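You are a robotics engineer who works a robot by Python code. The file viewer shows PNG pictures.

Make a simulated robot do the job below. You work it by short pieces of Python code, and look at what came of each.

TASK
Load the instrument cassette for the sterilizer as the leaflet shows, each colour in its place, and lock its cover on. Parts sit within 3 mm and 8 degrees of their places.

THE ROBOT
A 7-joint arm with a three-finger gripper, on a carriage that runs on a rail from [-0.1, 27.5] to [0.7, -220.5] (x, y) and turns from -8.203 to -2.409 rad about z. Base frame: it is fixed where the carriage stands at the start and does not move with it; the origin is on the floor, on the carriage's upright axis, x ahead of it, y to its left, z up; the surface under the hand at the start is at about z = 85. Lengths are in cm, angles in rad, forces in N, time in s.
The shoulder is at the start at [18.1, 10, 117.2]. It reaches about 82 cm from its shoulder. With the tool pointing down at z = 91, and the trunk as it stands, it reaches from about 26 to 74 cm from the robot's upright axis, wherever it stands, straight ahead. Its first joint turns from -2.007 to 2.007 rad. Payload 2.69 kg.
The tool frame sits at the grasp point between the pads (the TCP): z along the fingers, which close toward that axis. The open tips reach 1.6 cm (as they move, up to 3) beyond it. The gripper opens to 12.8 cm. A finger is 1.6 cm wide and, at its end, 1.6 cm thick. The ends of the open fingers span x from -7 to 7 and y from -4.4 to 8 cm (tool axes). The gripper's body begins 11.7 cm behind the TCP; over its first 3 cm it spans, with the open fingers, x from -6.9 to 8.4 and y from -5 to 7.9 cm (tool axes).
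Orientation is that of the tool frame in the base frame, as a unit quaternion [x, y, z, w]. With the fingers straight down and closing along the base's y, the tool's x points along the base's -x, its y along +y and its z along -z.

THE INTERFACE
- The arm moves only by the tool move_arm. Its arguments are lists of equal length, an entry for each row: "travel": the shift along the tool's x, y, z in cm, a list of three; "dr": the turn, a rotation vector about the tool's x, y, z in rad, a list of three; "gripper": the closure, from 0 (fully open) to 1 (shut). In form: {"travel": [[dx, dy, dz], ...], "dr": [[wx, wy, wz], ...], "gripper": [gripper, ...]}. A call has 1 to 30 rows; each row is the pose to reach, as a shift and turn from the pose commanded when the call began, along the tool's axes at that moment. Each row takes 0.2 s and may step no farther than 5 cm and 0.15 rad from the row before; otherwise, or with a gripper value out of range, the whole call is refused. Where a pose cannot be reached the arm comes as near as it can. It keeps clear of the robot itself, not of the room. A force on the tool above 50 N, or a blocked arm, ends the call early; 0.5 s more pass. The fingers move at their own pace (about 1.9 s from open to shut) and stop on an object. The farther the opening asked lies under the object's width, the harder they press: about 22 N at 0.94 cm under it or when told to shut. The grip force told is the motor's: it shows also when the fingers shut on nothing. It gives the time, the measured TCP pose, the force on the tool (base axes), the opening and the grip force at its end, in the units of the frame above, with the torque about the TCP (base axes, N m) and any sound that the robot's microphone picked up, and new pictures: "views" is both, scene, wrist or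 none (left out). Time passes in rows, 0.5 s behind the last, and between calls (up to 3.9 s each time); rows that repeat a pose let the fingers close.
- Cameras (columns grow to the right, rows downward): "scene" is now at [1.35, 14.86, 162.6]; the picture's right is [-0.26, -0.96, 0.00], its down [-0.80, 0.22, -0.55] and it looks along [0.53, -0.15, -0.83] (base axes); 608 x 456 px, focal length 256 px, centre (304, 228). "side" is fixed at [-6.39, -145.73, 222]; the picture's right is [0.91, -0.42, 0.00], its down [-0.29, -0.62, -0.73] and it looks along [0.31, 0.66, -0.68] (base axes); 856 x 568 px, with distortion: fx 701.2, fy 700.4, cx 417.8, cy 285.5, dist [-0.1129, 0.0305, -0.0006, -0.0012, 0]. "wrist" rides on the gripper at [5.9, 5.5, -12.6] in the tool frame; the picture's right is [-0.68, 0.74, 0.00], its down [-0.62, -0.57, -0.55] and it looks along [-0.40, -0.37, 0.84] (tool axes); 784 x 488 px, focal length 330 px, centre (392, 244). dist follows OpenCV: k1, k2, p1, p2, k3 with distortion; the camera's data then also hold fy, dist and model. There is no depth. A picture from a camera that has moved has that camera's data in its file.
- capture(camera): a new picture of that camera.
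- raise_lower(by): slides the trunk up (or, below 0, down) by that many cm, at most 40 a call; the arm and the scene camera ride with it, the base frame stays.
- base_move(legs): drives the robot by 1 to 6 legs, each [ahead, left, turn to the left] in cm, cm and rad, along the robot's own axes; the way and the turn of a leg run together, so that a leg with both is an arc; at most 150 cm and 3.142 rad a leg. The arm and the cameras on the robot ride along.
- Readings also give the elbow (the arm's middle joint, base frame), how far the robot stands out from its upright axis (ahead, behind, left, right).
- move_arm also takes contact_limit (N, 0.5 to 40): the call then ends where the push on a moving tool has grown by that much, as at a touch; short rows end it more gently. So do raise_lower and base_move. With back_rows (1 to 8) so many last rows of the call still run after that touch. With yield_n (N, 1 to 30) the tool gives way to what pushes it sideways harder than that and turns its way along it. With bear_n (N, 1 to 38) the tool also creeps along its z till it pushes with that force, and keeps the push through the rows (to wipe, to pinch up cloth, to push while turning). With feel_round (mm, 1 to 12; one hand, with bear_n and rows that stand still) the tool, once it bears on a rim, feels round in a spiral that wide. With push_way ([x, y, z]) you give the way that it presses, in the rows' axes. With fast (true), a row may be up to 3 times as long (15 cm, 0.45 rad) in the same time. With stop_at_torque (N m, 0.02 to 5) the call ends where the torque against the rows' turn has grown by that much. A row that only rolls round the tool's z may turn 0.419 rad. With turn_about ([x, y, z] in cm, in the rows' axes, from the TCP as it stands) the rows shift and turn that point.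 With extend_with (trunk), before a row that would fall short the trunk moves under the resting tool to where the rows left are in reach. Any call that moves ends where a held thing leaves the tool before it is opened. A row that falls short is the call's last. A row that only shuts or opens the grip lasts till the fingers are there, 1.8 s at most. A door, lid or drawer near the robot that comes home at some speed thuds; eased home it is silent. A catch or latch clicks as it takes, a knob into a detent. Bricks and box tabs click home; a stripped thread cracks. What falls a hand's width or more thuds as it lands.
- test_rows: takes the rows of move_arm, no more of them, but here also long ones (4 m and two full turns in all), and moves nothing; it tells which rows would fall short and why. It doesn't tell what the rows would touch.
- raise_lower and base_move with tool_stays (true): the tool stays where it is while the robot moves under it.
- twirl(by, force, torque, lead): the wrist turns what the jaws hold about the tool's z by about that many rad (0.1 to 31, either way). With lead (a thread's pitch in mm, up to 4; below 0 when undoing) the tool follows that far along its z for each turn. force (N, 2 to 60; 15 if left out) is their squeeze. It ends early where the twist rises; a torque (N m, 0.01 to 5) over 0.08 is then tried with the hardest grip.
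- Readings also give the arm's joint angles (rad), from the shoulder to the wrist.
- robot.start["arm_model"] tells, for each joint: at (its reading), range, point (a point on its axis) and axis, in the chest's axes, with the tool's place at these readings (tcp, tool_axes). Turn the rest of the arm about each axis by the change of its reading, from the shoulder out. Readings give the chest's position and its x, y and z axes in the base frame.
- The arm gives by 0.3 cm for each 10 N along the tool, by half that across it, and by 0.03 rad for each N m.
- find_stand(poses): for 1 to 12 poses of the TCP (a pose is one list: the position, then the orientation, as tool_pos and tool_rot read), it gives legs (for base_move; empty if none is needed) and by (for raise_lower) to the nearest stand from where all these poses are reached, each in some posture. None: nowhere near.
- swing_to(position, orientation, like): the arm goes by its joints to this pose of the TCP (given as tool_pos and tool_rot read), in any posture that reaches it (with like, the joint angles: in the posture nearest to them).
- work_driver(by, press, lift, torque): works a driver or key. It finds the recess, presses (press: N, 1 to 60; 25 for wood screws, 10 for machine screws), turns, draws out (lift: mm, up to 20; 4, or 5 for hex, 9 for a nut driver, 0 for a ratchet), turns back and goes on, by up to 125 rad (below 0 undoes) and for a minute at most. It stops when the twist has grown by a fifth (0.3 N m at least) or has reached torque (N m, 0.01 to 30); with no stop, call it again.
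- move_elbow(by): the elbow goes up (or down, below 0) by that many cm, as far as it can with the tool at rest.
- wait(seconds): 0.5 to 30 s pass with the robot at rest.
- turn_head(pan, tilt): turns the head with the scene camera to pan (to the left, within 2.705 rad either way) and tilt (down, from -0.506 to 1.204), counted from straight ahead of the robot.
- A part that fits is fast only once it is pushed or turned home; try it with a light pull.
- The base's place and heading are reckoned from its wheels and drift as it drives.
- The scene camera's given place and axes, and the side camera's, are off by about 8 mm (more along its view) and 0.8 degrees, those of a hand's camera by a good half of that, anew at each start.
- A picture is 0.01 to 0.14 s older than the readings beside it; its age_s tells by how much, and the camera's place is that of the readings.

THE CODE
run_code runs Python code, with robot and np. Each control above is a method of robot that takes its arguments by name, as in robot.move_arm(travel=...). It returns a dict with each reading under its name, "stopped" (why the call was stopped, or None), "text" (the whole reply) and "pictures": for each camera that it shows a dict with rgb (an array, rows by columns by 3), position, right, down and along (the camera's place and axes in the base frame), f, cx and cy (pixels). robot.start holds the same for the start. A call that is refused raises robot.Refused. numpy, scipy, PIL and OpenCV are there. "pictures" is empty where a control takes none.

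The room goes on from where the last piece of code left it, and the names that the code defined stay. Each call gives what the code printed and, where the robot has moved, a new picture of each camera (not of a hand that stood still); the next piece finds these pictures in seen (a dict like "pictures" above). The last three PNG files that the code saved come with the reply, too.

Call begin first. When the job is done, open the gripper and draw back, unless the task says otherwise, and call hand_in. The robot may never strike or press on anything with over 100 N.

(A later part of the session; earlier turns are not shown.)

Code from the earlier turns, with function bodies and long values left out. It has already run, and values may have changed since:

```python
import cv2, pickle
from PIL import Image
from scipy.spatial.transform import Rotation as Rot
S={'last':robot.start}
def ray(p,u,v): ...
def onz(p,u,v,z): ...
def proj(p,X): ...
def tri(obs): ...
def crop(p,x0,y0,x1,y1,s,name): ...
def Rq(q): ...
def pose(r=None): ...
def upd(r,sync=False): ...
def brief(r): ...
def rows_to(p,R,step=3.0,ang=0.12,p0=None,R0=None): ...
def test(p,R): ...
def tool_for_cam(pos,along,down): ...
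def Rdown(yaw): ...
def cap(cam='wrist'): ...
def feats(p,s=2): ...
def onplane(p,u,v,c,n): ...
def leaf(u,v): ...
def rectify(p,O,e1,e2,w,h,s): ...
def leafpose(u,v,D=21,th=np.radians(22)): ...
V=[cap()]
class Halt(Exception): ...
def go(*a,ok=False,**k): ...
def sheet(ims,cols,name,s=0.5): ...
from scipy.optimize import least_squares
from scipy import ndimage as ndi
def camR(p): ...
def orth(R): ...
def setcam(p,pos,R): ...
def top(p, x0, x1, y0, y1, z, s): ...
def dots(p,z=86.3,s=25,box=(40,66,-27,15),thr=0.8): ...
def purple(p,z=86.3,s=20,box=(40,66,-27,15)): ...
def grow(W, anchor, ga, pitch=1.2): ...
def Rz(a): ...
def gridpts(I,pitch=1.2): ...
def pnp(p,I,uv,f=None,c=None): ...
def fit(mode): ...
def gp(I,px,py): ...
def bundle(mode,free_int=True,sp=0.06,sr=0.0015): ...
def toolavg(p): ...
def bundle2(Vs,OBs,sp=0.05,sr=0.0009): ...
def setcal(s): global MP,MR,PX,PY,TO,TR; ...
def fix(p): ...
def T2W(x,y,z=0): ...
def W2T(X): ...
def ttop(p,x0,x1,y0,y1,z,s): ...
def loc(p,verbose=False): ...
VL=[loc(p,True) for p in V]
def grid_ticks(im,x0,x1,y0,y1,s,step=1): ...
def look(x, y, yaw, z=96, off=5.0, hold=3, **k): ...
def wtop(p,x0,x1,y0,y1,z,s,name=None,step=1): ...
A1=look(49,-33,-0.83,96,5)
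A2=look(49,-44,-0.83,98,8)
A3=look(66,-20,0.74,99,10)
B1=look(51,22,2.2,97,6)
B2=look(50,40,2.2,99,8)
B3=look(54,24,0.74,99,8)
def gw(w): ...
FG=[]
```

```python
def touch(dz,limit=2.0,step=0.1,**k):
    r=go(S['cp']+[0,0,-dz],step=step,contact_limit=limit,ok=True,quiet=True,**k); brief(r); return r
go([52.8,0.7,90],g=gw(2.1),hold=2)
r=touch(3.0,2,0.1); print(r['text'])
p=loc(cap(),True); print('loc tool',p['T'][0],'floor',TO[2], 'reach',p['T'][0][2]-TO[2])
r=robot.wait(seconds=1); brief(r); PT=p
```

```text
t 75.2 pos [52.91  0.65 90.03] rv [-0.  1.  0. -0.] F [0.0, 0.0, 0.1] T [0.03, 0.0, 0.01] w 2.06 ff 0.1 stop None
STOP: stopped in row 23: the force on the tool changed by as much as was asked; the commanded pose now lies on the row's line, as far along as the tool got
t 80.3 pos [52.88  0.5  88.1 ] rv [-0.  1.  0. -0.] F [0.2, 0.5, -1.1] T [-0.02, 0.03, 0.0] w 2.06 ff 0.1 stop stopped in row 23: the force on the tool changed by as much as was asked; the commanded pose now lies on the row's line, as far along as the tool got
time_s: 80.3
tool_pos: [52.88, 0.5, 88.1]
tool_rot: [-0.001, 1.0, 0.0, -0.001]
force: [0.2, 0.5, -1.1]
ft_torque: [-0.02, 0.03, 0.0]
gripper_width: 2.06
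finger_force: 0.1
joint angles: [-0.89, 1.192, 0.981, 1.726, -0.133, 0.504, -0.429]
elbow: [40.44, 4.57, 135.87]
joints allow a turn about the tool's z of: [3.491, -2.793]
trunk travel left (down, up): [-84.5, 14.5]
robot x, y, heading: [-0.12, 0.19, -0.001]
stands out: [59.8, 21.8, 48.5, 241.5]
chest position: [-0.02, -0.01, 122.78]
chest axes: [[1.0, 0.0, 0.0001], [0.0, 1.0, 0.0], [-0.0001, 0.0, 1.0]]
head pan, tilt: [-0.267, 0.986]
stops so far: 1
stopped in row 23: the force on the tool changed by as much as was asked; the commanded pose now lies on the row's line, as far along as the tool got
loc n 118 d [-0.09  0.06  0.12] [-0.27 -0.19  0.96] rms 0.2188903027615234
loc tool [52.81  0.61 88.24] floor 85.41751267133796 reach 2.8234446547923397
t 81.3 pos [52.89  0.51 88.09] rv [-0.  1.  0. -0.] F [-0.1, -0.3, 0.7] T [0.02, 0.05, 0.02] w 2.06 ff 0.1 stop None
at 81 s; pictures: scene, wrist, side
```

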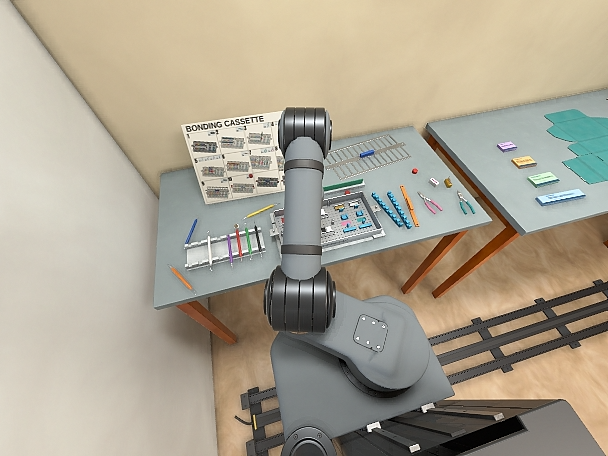

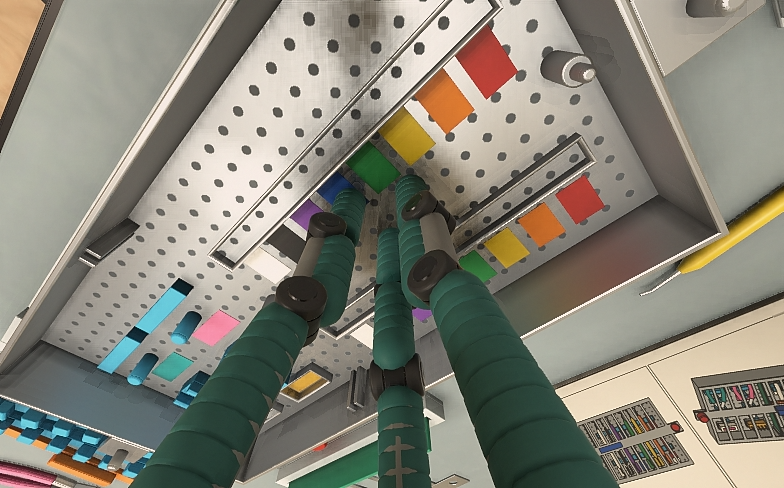

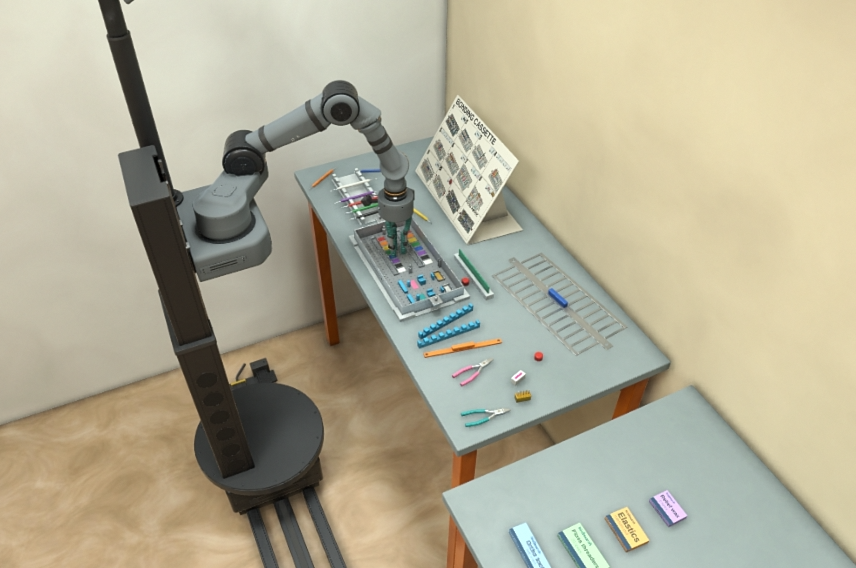

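```python
def still(n=5):
    r=robot.move_arm(travel=[[0,0,0]]*n,dr=[[0,0,0]]*n,gripper=[S['g']]*n); return upd(r)
z0=S['cp'][2]; EXT=[PT,FG[3]]
for dz in (0.1,0.2,0.3,0.0,-0.2):
    r=go(np.r_[S['cp'][:2],z0-dz],hold=5,quiet=True); p=loc(cap()); EXT.append(p); print(round(z0-dz,2),r['tool_pos'],r['force'],r['ft_torque'],p['T'][0],toolavg(p)[0])
print(r['text'])
go(S['cp']+[0,0,4],hold=2,quiet=True); EXT.append(loc(cap()))
VA=VL+EXT+[loc(A3,True)]
VA=[p for p in VA if 'ob' in p]
s=bundle2(VA,[p['ob'] for p in VA])
```

```text
88.0 [52.88, 0.5, 88.09] [-0.7, 0.1, 2.0] [0.02, 0.02, 0.0] [52.82  0.61 88.24] [52.9   0.56 88.11]
87.9 [52.88, 0.5, 88.09] [0.0, 0.3, 5.3] [0.03, -0.03, -0.01] [52.81  0.61 88.23] [52.9   0.56 88.11]
87.8 [52.88, 0.5, 88.09] [-0.2, 1.4, 6.7] [0.06, 0.03, 0.01] [52.81  0.61 88.23] [52.89  0.56 88.11]
88.1 [52.89, 0.51, 88.1] [0.0, -0.2, 0.0] [0.01, 0.03, -0.01] [52.82  0.61 88.24] [52.9   0.56 88.12]
88.3 [52.92, 0.62, 88.55] [0.6, -0.1, -0.3] [0.0, -0.02, 0.04] [52.83  0.61 88.4 ] [52.81  0.58 88.42]
time_s: 87.8
tool_pos: [52.92, 0.62, 88.55]
tool_rot: [-0.001, 1.0, 0.0, -0.001]
force: [0.6, -0.1, -0.3]
mean force: [-0.19, 0.09, 0.11]
ft_torque: [0.0, -0.02, 0.04]
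gripper_width: 2.06
finger_force: 0.0
joint angles: [-0.888, 1.19, 0.976, 1.73, -0.133, 0.508, -0.429]
elbow: [40.38, 4.5, 135.91]
joints allow a turn about the tool's z of: [3.491, -2.793]
trunk travel left (down, up): [-84.5, 14.5]
robot x, y, heading: [-0.12, 0.19, -0.001]
stands out: [59.9, 21.8, 48.5, 241.5]
chest position: [0.02, 0.1, 122.9]
chest axes: [[1.0, 0.0, 0.0], [0.0, 1.0, 0.0], [0.0, 0.0, 1.0]]
head pan, tilt: [-0.267, 0.986]
stops so far: 1
loc n 47 d [-0.09  0.07  0.01] [ 2.67  0.34 -0.12] rms 0.19785389132158862
rms 0.1645482747678178
[5.7383, 5.8663, -12.7104, -0.0085, -0.0034, 0.0057, 52.8106, -6.322, 85.4124, -0.0003, 0.0002, 0.0039, 1.22, 1.2402]
sd [0.0237, 0.0234, 0.097, 0.0003, 0.0007, 0.0011, 0.0164, 0.0162, 0.098, 0.0002, 0.0003, 0.0013, 0.0018, 0.0019]
pose noise [0.04 0.05 0.05] [0.81 0.52 0.77]
at 89 s; pictures: scene, wrist, side
```

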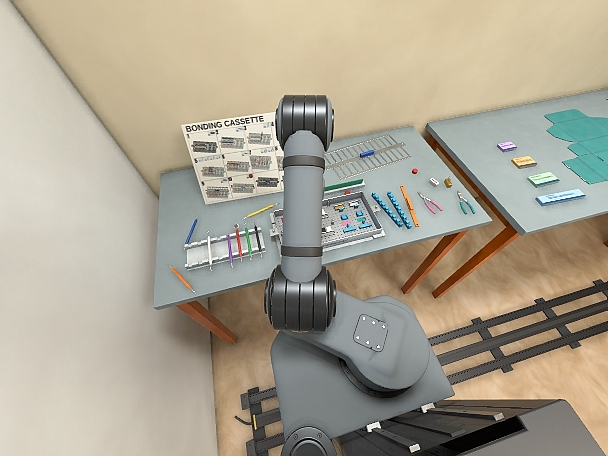

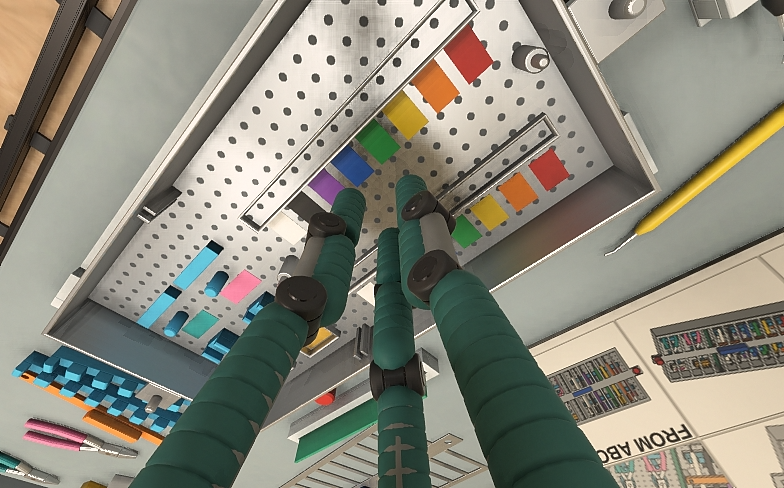

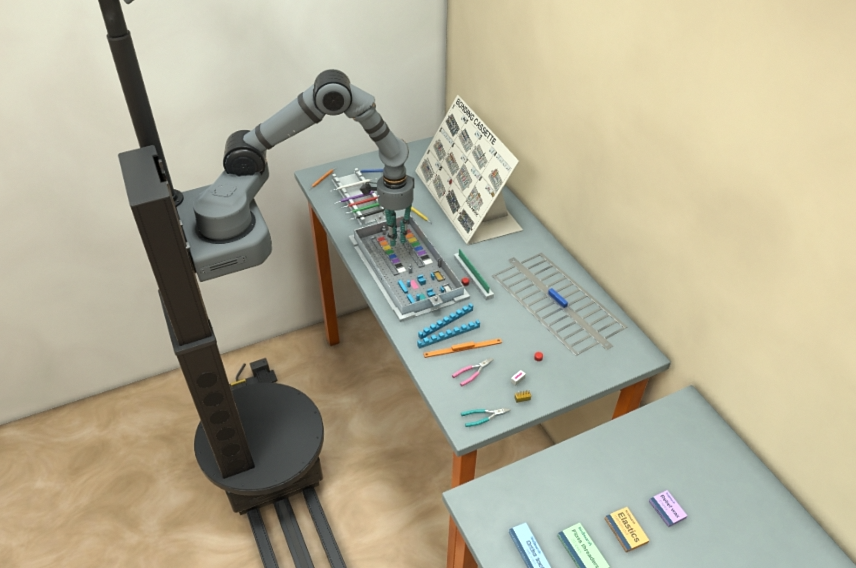

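```python
VA=VL+[EXT[0],EXT[1],EXT[-2],EXT[-1]]
s=bundle2(VA,[p['ob'] for p in VA]); setcal(s)
p=loc(PT,True); print('reach at w=2.06:',p['T'][0][2]-TO[2])
TOOLCAM=dict(position=MP,right=MR[:,0],down=MR[:,1],along=MR[:,2],f=329.8,cx=391.5,cy=243.5)
def fmask(p):
    im=p['rgb'].astype(int); r,g,b=im[...,0],im[...,1],im[...,2]
    return (g>1.35*r)&(b>0.72*g)&(b<1.0*g)&(g<150)
def overlay_f(p,rc,zt,rad=0.8,box=(290,140,480,300),sc=4,c0=(0,0),tilt=0.0):
    x0,y0,x1,y1=box; im=cv2.resize(p['rgb'][y0:y1,x0:x1],None,fx=sc,fy=sc,interpolation=cv2.INTER_CUBIC)
    for a in (90,210,330):
        u=np.array([np.cos(np.radians(a)),np.sin(np.radians(a)),0])
        for dz in (0,1.5):
            c=u*(rc+tilt*dz)+[c0[0],c0[1],zt-dz]; d=c-MP; d/=np.linalg.norm(d); e1=np.cross(d,[1,0,0]); e1/=np.linalg.norm(e1); e2=np.cross(d,e1)
            t=np.linspace(0,6.283,40); q=proj(TOOLCAM,c+rad*(np.outer(np.cos(t),e1)+np.outer(np.sin(t),e2)))
            for v in (q-[x0,y0]+.5)*sc-.5: cv2.circle(im,(int(round(v[0])),int(round(v[1]))),1,(255,0,0) if dz==0 else (255,255,0),-1)
    return im
sheet([overlay_f(p,p['w']/2+0.8,2.0) for p in FG[:4]],2,'a.png',1)
```

```text
rms 0.15451668892701678
[5.7098, 5.827, -12.6451, -0.0084, -0.0033, 0.0056, 52.8042, -6.309, 85.4283, -0.0001, 0.0003, 0.0043, 1.2164, 1.2369]
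sd [0.0308, 0.0313, 0.1026, 0.0003, 0.0009, 0.0014, 0.0173, 0.0171, 0.1017, 0.0003, 0.0003, 0.0016, 0.003, 0.003]
pose noise [0.05 0.05 0.04] [0.63 0.49 0.77]
loc n 118 d [-0.06  0.05  0.09] [-0.02 -0.04  0.87] rms 0.21981097478134765
reach at w=2.06: 2.7799204799326844
at 89 s; pictures: a.png
```

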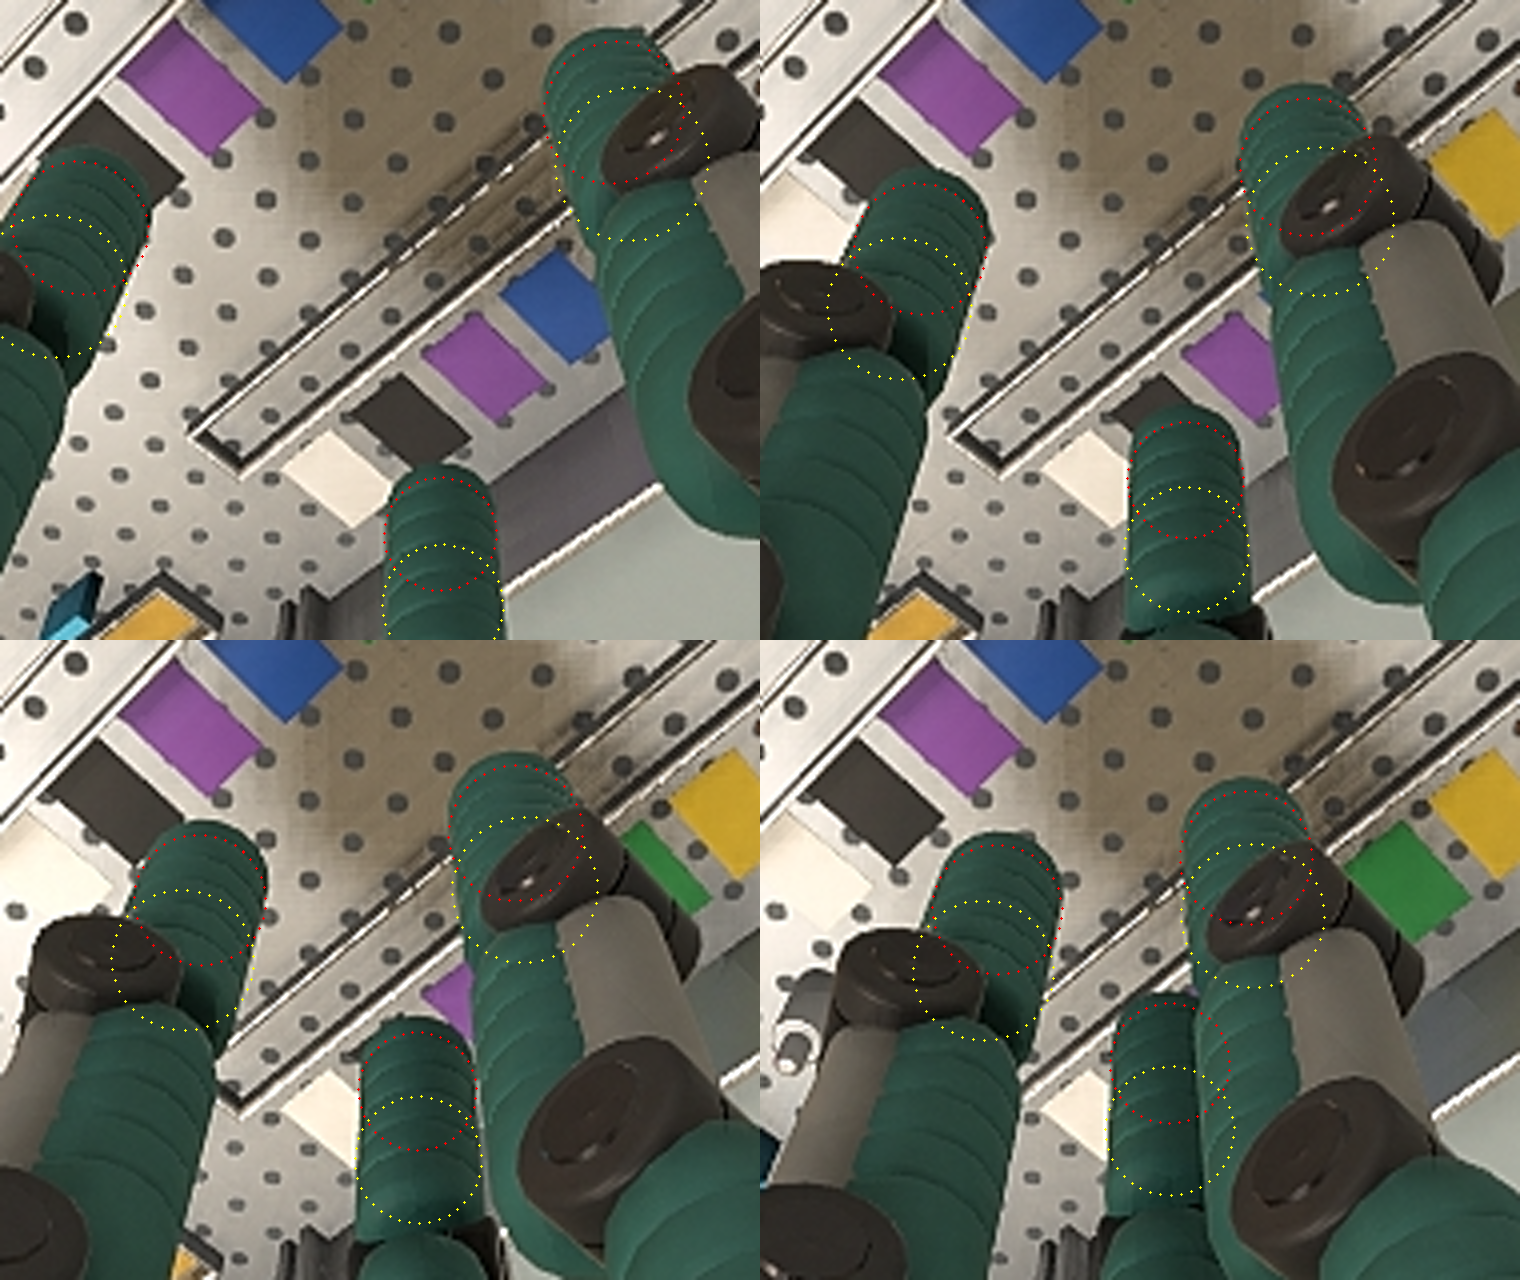

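```python
TIP=2.8
go([52.8,0.7,97],g=0,quiet=True)
go([52,-20,97],Rdown(0.3),quiet=True)
A4=look(52,-33,0.74,96,7)
A5=look(54,-34,-2.4,97,7)
src='''
import numpy as np, cv2
def box_edges(boxes,step=0.35,ref=None):
    """sample points on true edges of a union of boxes (lo,hi). returns spec to regenerate"""
    B=np.array(boxes,float); spec=[]
    def inside(P): return ((P[:,None,:]>B[None,:,0])&(P[:,None,:]<B[None,:,1])).all(2).any(1)
    for k,(lo,hi) in enumerate(B):
        for ax in range(3):
            a,b=[i for i in range(3) if i!=ax]; n=max(1,int((hi[ax]-lo[ax])/step))
            for sa in (0,1):
                for sb in (0,1):
                    f=np.zeros((n,3)); f[:,ax]=(np.arange(n)+.5)/n; f[:,a]=sa; f[:,b]=sb
                    P=lo+f*(hi-lo); cnt=0
                    for da in (-1,1):
                        for db in (-1,1):
                            d=np.zeros(3); d[a]=da*.004; d[b]=db*.004; cnt=cnt+inside(P+d).astype(int)
                    for i in np.where((cnt==1)|(cnt==3))[0]: spec.append((k,ax,*f[i]))
    return np.array(spec)
def box_pts(boxes,spec):
    B=np.array(boxes,float); k=spec[:,0].astype(int); return B[k,0]+spec[:,2:]*(B[k,1]-B[k,0]), np.eye(3)[spec[:,1].astype(int)]
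def box_hidden(boxes,P,c):
    B=np.array(boxes,float); d=c-P; d[np.abs(d)<1e-9]=1e-9
    t0=(B[None,:,0]+.006-P[:,None])/d[:,None]; t1=(B[None,:,1]-.006-P[:,None])/d[:,None]
    tn=np.minimum(t0,t1).max(2); tf=np.maximum(t0,t1).min(2)
    return ((tf>tn)&(tf>0)&(tn<1)).any(1)
'''
exec(src)
def finger_mask(p):
    im=cv2.GaussianBlur(p['rgb'],(0,0),0.8).astype(int); r,g,b=im[...,0],im[...,1],im[...,2]
    m=((g>1.25*r)&(b>0.7*g)&(b<1.0*g)&(g<175)).astype(np.uint8)
    lab,n=ndi.label(cv2.morphologyEx(m,cv2.MORPH_OPEN,np.ones((5,5),np.uint8)))
    out=np.zeros(m.shape,np.uint8); rc=p['w']/2+0.8; zt=2.2 if p['w']<8 else 1.0
    for a in (90,210,330):
        u=np.array([np.cos(np.radians(a)),np.sin(np.radians(a)),0])
        for z in np.arange(zt,-3.1,-0.25):
            c=u*rc+[0,0,z]; q=proj(TOOLCAM,c); rad=(0.85 if z>-0.5 else 1.25)*329.8/((c-MP)@MR[:,2])
            cv2.circle(out,(int(q[0]),int(q[1])),int(rad*1.05),1,-1)
    for i in range(1,n+1):
        mm=lab==i
        if mm[-3:].any() or (mm&(out>0)).sum()>0.3*mm.sum(): out[mm]=1
    return cv2.dilate(cv2.morphologyEx(out,cv2.MORPH_CLOSE,np.ones((15,15),np.uint8)),np.ones((5,5),np.uint8))>0
class Boxes:
    def __init__(s,fn,step=0.3): s.fn=fn; s.step=step; s.spec=None
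    def pts(s,q,c,vis=False):
        B=s.fn(q)
        if s.spec is None: s.spec=box_edges(B,s.step)
        P,Tn=box_pts(B,s.spec)
        return (P,Tn,~box_hidden(B,P,c)) if vis else (P,Tn)
def qpose(q): return np.array([q['x'],q['y'],q['z']]), Rot.from_euler('ZYX',[q['yaw'],q.get('pitch',0),q.get('roll',0)]).as_matrix()
def fitm(model,q,free,pics,rng=(5,3,2,1.5,1.5),prior=None,masks=None,show=None,sc=3,gmin=6,quiet=False):
    q=dict(q); q0=dict(q); prior=prior or {}
    for k in free: q.setdefault(k,0.0); q0.setdefault(k,0.0)
    IM=[p['rgb'].astype(np.float32) for p in pics]; FM=[finger_mask(p) for p in pics]
    if masks: FM=[f|m if m is not None else f for f,m in zip(FM,masks)]
    def pr(q,p,vis=False):
        t,R=qpose(q); o=model.pts(q,(p['position']-t)@R,vis); X=o[0]@R.T+t; uv=proj(p,X)
        if not vis: return uv
        d=proj(p,X+0.01*o[1]@R.T)-uv; ln=np.linalg.norm(d,axis=1,keepdims=True); d/=ln+1e-12
        ok=o[2]&(uv[:,0]>6)&(uv[:,0]<777)&(uv[:,1]>6)&(uv[:,1]<481)&(ln[:,0]>0.03)
        return uv,np.c_[-d[:,1],d[:,0]],ok
    for rg in rng:
        M=[]
        for p,im,fm in zip(pics,IM,FM):
            uv,n,ok=pr(q,p,True); i=np.where(ok)[0]; i=i[~fm[uv[i,1].round().astype(int),uv[i,0].round().astype(int)]]
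            if len(i)==0: M.append((i,np.zeros((0,2)),np.zeros((0,2)),np.zeros(0))); continue
            ts=np.arange(-rg-.75,rg+.76,.25); tg=np.c_[n[i,1],-n[i,0]]; pf=0
            for o in (-1,0,1):
                Q=(uv[i,None]+o*tg[:,None]+ts[None,:,None]*n[i,None]).astype(np.float32); pf=pf+cv2.remap(im,Q[...,0],Q[...,1],cv2.INTER_LINEAR)/3
            g=np.linalg.norm(pf[:,6:]-pf[:,:-6],axis=2)/1.5; tt=ts[3:-3]; gw_=np.sqrt(g)*np.exp(-.5*(tt/(rg*1.2))**2)
            j=gw_.argmax(1); gm=g[np.arange(len(i)),j]
            wgt=np.clip(g-0.6*gm[:,None],0,None)*(np.abs(tt[None]-tt[j][:,None])<=1.25); off=(wgt*tt).sum(1)/(wgt.sum(1)+1e-9)
            k=(gm>gmin)&(j>0)&(j<len(tt)-1)
            M.append((i[k],uv[i[k]]+off[k,None]*n[i[k]],n[i[k]],np.minimum(1,gm[k]/30)))
        def res(x):
            qq=dict(q); qq.update(zip(free,x))
            return np.concatenate([((pr(qq,p)[i]-m)*n).sum(1)*w for p,(i,m,n,w) in zip(pics,M)]+[[0.3*(qq[k]-q0[k])/prior.get(k,3.0) for k in free]])
        s=least_squares(res,[q[k] for k in free],loss='cauchy',f_scale=max(0.35,rg/4),x_scale=[0.01 if k in('yaw','pitch','roll') else 0.1 for k in free]); q.update(zip(free,map(float,s.x)))
    if not quiet: print({k:round(q[k],4 if k in('yaw','pitch','roll') else 2) for k in free},'n',[len(m[0]) for m in M],'med %.2f'%np.median(np.abs(s.fun)))
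    if show:
        ims=[]
        for p,fm in zip(pics,FM):
            uv,n,ok=pr(q,p,True); i=np.where(ok)[0]; i=i[~fm[uv[i,1].round().astype(int),uv[i,0].round().astype(int)]]; uv=uv[i]
            if len(uv)==0: continue
            x0,y0=np.maximum(0,uv.min(0)-20).astype(int); x1,y1=(uv.max(0)+20).astype(int)
            im=cv2.resize(p['rgb'][y0:y1,x0:x1],None,fx=sc,fy=sc,interpolation=cv2.INTER_CUBIC)
            for v in (uv-[x0,y0]+.5)*sc-.5: cv2.circle(im,(int(round(v[0])),int(round(v[1]))),1,(255,0,255),-1)
            ims.append(im)
        pack(ims,show)
    return q
def pack(ims,name,W=1600):
    rows=[[]]
    for im in ims:
        if rows[-1] and sum(i.shape[1] for i in rows[-1])+im.shape[1]>W: rows.append([])
        rows[-1].append(im)
    W=max(sum(i.shape[1] for i in r) for r in rows); out=np.zeros((sum(max(i.shape[0] for i in r) for r in rows),W,3),np.uint8); y=0
    for r in rows:
        x=0
        for i in r: out[y:y+i.shape[0],x:x+i.shape[1]]=i; x+=i.shape[1]
        y+=max(i.shape[0] for i in r)
    Image.fromarray(out).save(name)
A1,A2,A3=[fix(p) for p in (A1,A2,A3)]
pack([wtop(p,41,64,-45,-27,86.6,28) for p in (A1,A4,A5)],'a.png')
```

```text
at 100 s; pictures: scene, wrist, side, a.png
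```

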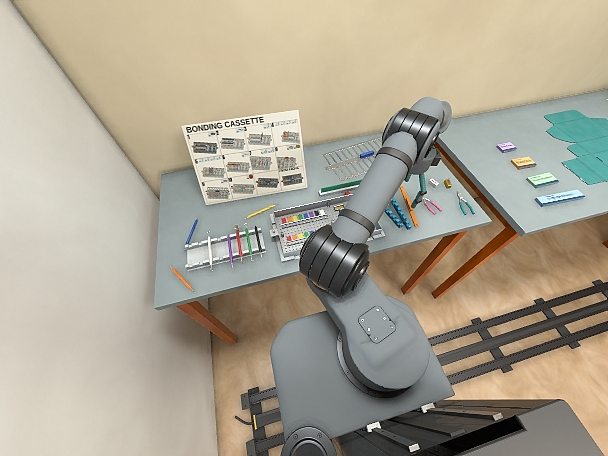

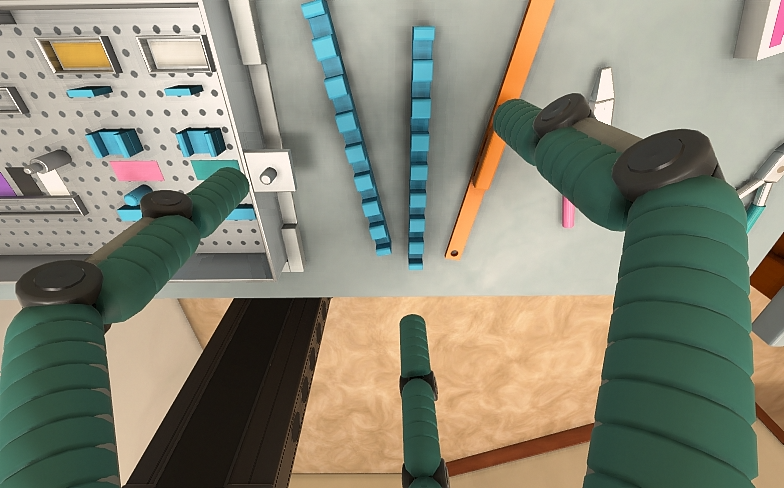

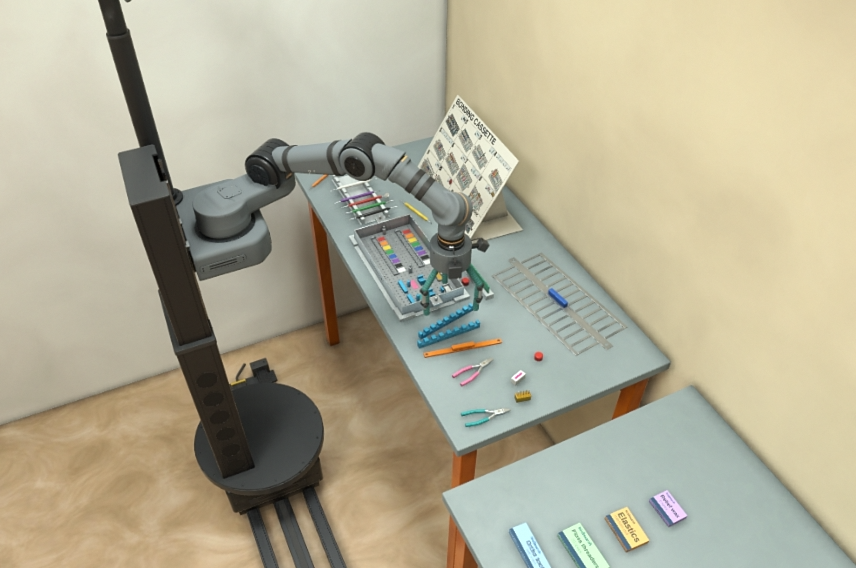

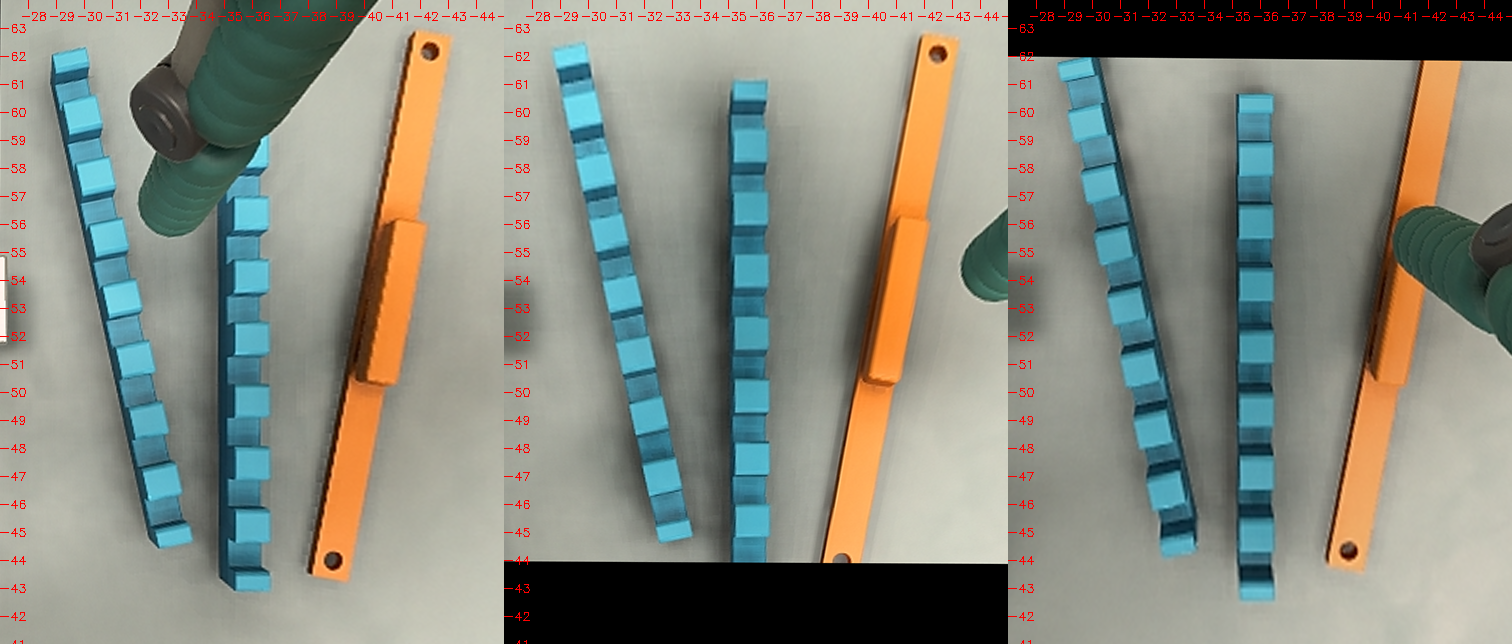

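```python
def rack_fn(q):
    L,w,h,hb,sw,pt=q['L'],q['w'],q['h'],q['hb'],q['sw'],q['pt']
    B=[([-L/2,-w/2,0],[L/2,w/2,hb])]
    e=[-L/2]+[v for i in range(8) for v in ((i-3.5)*pt-sw/2,(i-3.5)*pt+sw/2)]+[L/2]
    return B+[([e[2*i],-w/2,hb],[e[2*i+1],w/2,h]) for i in range(9)]
RK=Boxes(rack_fn)
q=dict(x=51.85,y=-35.8,z=85.0,yaw=0.004,L=17.6,w=1.2,h=2.2,hb=1.3,sw=1.0,pt=2.2)
fr=['x','y','z','yaw','L','w','h','hb','sw','pt']
rk2=fitm(RK,q,fr,[A1,A4,A5],show='a.png')
rk1=fitm(RK,dict(rk2,x=53.35,y=-31.1,yaw=0.21),fr,[A1,A4,A5])
def frame_fn(q):
    L,w,h,t=q['L']/2,q['w']/2,q['h'],q['t']
    return [([-L-t,-w-t,0],[L+t,-w,h]),([-L-t,w,0],[L+t,w+t,h]),([-L-t,-w,0],[-L,w,h]),([L,-w,0],[L+t,w,h])]
VL=[loc(p) for p in V]; PTl=loc(PT); E2=loc(EXT[-1])
FR=Boxes(frame_fn); TY=Rot.from_matrix(TR).as_rotvec()[2]
for sx in (-3.9,3.9):
    c=T2W(sx,7.0); f=fitm(FR,dict(x=c[0],y=c[1],z=c[2],yaw=TY+np.pi/2,L=17.8,w=1.35,h=0.5,t=0.15),['x','y','yaw','L','w','h','t'],[VL[3],VL[6],VL[8],PTl,E2],rng=(2,1.5,1.5,1.5),show='b.png' if sx<0 else None,sc=2)
    print(W2T([f['x'],f['y'],f['z']]),f['yaw']-TY-np.pi/2)
```

```text
{'x': 51.88, 'y': -35.77, 'z': 85.27, 'yaw': 0.0027, 'L': 17.58, 'w': 1.17, 'h': 1.98, 'hb': 1.15, 'sw': 1.04, 'pt': 2.18} n [273, 300, 322] med 0.35
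{'x': 53.27, 'y': -31.27, 'z': 85.17, 'yaw': 0.213, 'L': 17.62, 'w': 1.18, 'h': 2.0, 'hb': 1.17, 'sw': 1.1, 'pt': 2.17} n [352, 255, 332] med 0.23
{'x': 48.85, 'y': 0.61, 'yaw': 1.5746, 'L': 17.91, 'w': 1.42, 'h': 0.5, 't': 0.05} n [388, 237, 355, 361, 362] med 0.33
[-3.93  6.93  0.  ] -0.0004717765645998462
{'x': 56.7, 'y': 0.64, 'yaw': 1.577, 'L': 18.05, 'w': 1.4, 'h': 0.45, 't': 0.04} n [387, 235, 340, 194, 157] med 0.39
[3.93 6.94 0.  ] 0.0018822109919880425
at 100 s; pictures: a.png, b.png
```

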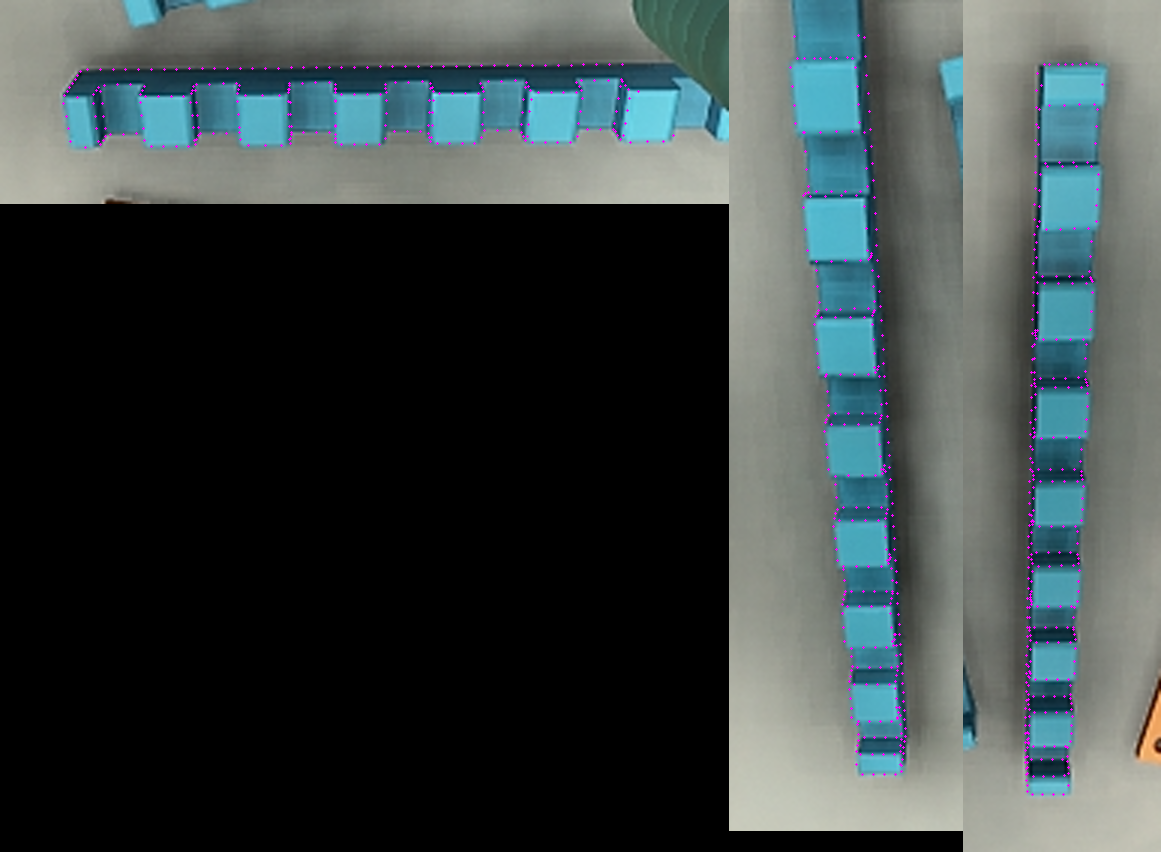

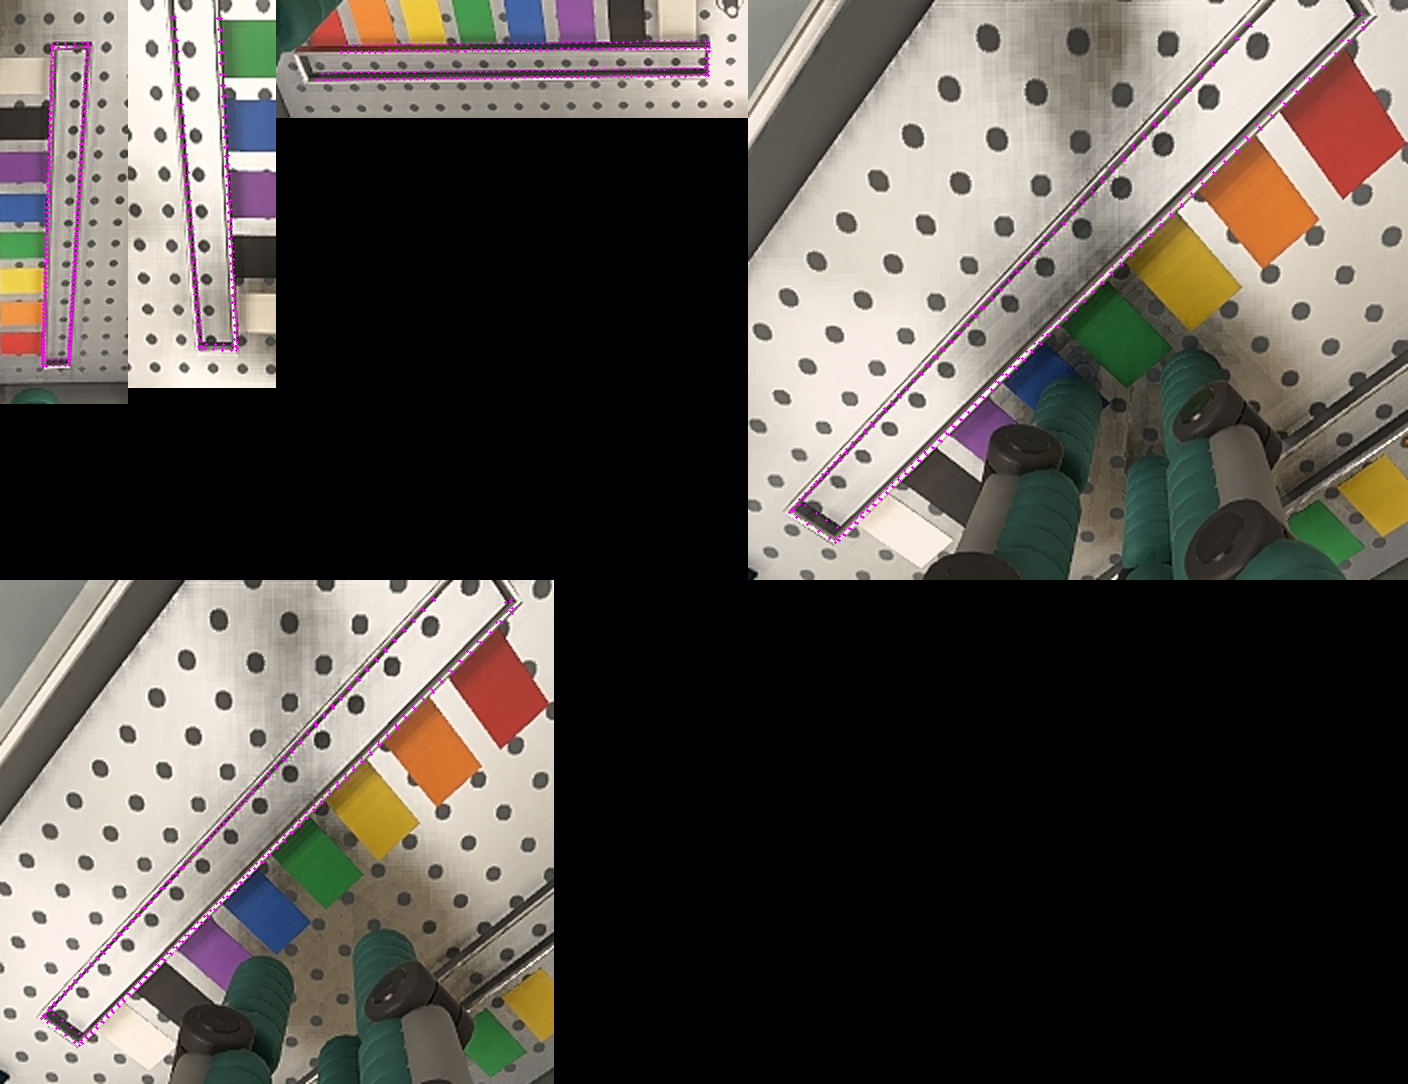

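```python
ZT=85.22
RKQ=dict(L=17.6,w=1.19,h=2.0,hb=1.15,sw=1.05,pt=2.19)
def corr(p,pd,Rd):
    b,R=p['T']; return S['cp']+(np.asarray(pd)-b), orth(Rd@R.T@S['cR'])
def bar_rc(w): return (w+1.6)/1.5
def bar_open(w): return 2*(bar_rc(w)-0.8)
def bar_grasp(q,w,ztip,flip=False,along=0.0,R=None):
    R=Rdown(q['yaw']+(np.pi if flip else 0)) if R is None else R
    c=np.array([q['x'],q['y'],0])+along*np.array([np.cos(q['yaw']),np.sin(q['yaw']),0])
    p=c-R[:,1]*bar_rc(w)/4; p[2]=ztip+TIP; return p,R
rk1=dict(rk1,**RKQ,z=ZT)
pg,Rg=bar_grasp(rk1,1.2,ZT+0.6)
go([52,-30,97],Rdown(-1.0),quiet=True)
go(pg+[0,0,3.0],Rg,g=gw(3.2),hold=4)
p=fix(cap()); rk1=fitm(RK,rk1,['x','y','yaw'],[p],show='a.png')
pg,Rg=corr(p,*bar_grasp(rk1,1.2,ZT+0.6)); print(pg)
go(pg+[0,0,2],Rg,quiet=True)
go(pg,Rg,step=0.4,contact_limit=4,hold=2)
p=fix(cap()); qq=fitm(RK,rk1,['x','y','yaw'],[p]); print(p['T'][1].T@(qpose(qq)[0]-p['T'][0]))
```

```text
t 105.5 pos [ 53.48 -31.63  91.64] rv [-0.1   0.99 -0.    0.  ] F [-1.0, 0.2, 0.6] T [0.0, -0.02, -0.01] w 3.18 ff 0.1 stop None
{'x': 53.36, 'y': -31.18, 'yaw': 0.2119} n [191] med 0.25
[ 53.47 -31.8   88.6 ]
t 107.7 pos [ 53.46 -31.66  88.71] rv [-0.1   0.99 -0.    0.  ] F [-0.3, 0.1, -0.4] T [0.01, 0.01, 0.0] w 3.18 ff 0.0 stop None
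{'x': 53.28, 'y': -31.24, 'yaw': 0.2127} n [173] med 0.33
[0.07 0.47 3.48]
at 108 s; pictures: scene, wrist, side, a.png
```

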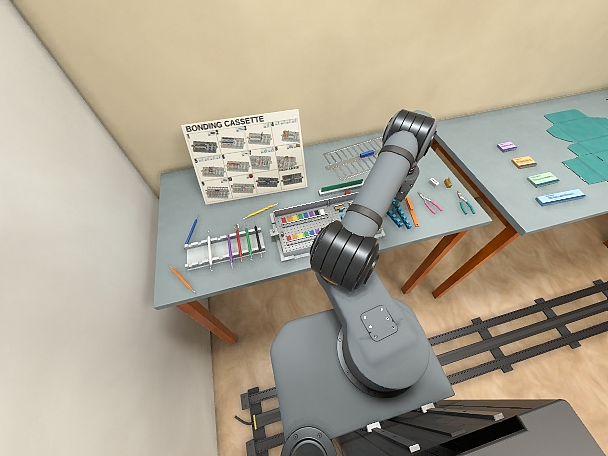

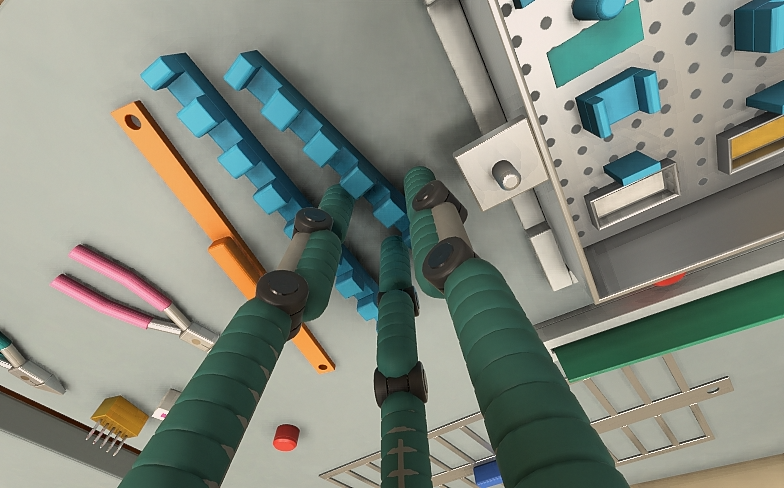

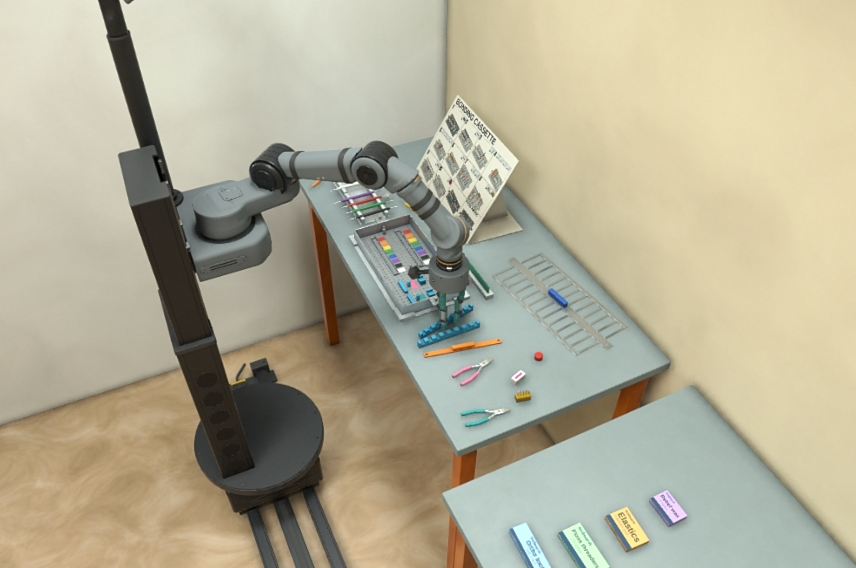

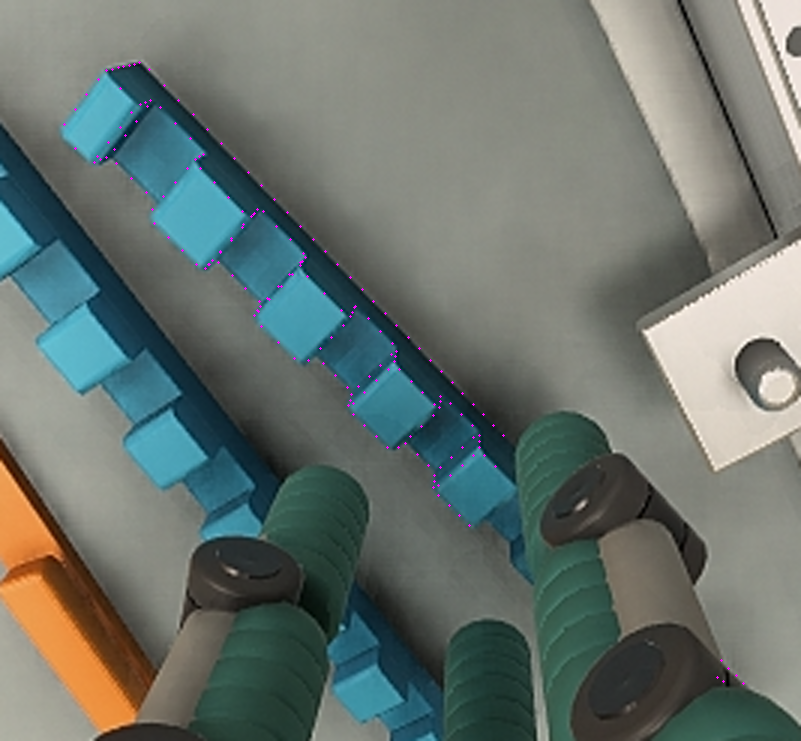

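```python
def toolpic(p):
    q=dict(p); q=setcam(q,FLIP@MP,FLIP@MR); q['cx'],q['cy'],q['f']=391.5,243.5,329.8; return q
FLIP=np.diag([-1.,1,-1])   # 'hand frame' = world axes when tool is at Rdown(0)
def q_from(t,R,base):
    e=Rot.from_matrix(R).as_euler('ZYX'); return dict(base,x=t[0],y=t[1],z=t[2],yaw=e[0],pitch=e[1],roll=e[2])
def to_hand(q,p):
    b,R=p['T']; t,Ro=qpose(q); H=FLIP@R.T; return q_from(H@(t-b),H@Ro,q)
def from_hand(qh,T):
    b,R=T; t,Ro=qpose(qh); H=R@FLIP; return q_from(b+H@t,H@Ro,qh)
def tool_for(qh,t,Ro):
    th,Rh=qpose(qh); H=Ro@Rh.T; return np.asarray(t)-H@th, orth(H@FLIP)
qh0=to_hand(qq,p); print({k:round(qh0[k],3) for k in ('x','y','z','yaw','pitch','roll')})
r=go(g=gw(2.3),hold=1,quiet=True); r=go(g=gw(1.25),hold=4)
p=fix(cap()); qh=fitm(RK,qh0,['x','y','yaw'],[toolpic(p)])
go(S['cp']+[0,0,3],step=0.6,hold=2)
p=fix(cap()); qh=fitm(RK,qh,['x','y','z','yaw','pitch','roll'],[toolpic(p)],show='a.png',prior=dict(z=0.1,pitch=0.03,roll=0.03))
```

```text
{'x': np.float64(-0.065), 'y': np.float64(0.469), 'z': np.float64(-3.481), 'yaw': np.float64(0.001), 'pitch': np.float64(0.002), 'roll': np.float64(0.002)}
t 110.1 pos [ 53.45 -31.66  88.7 ] rv [-0.1   0.99 -0.    0.  ] F [-0.1, 0.9, -0.1] T [-0.01, 0.0, -0.03] w 2.13 ff 16.8 stop None
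{'x': -0.02, 'y': 0.52, 'yaw': -0.0007} n [188] med 0.28
t 111.6 pos [ 53.5  -31.64  91.8 ] rv [-0.1   0.99  0.    0.  ] F [-0.4, 0.4, -0.7] T [0.03, 0.05, -0.01] w 2.13 ff 16.3 stop None
{'x': -0.03, 'y': 0.48, 'z': -3.58, 'yaw': 0.003, 'pitch': -0.0024, 'roll': -0.0019} n [193] med 0.15
at 112 s; pictures: scene, wrist, side, a.png
```

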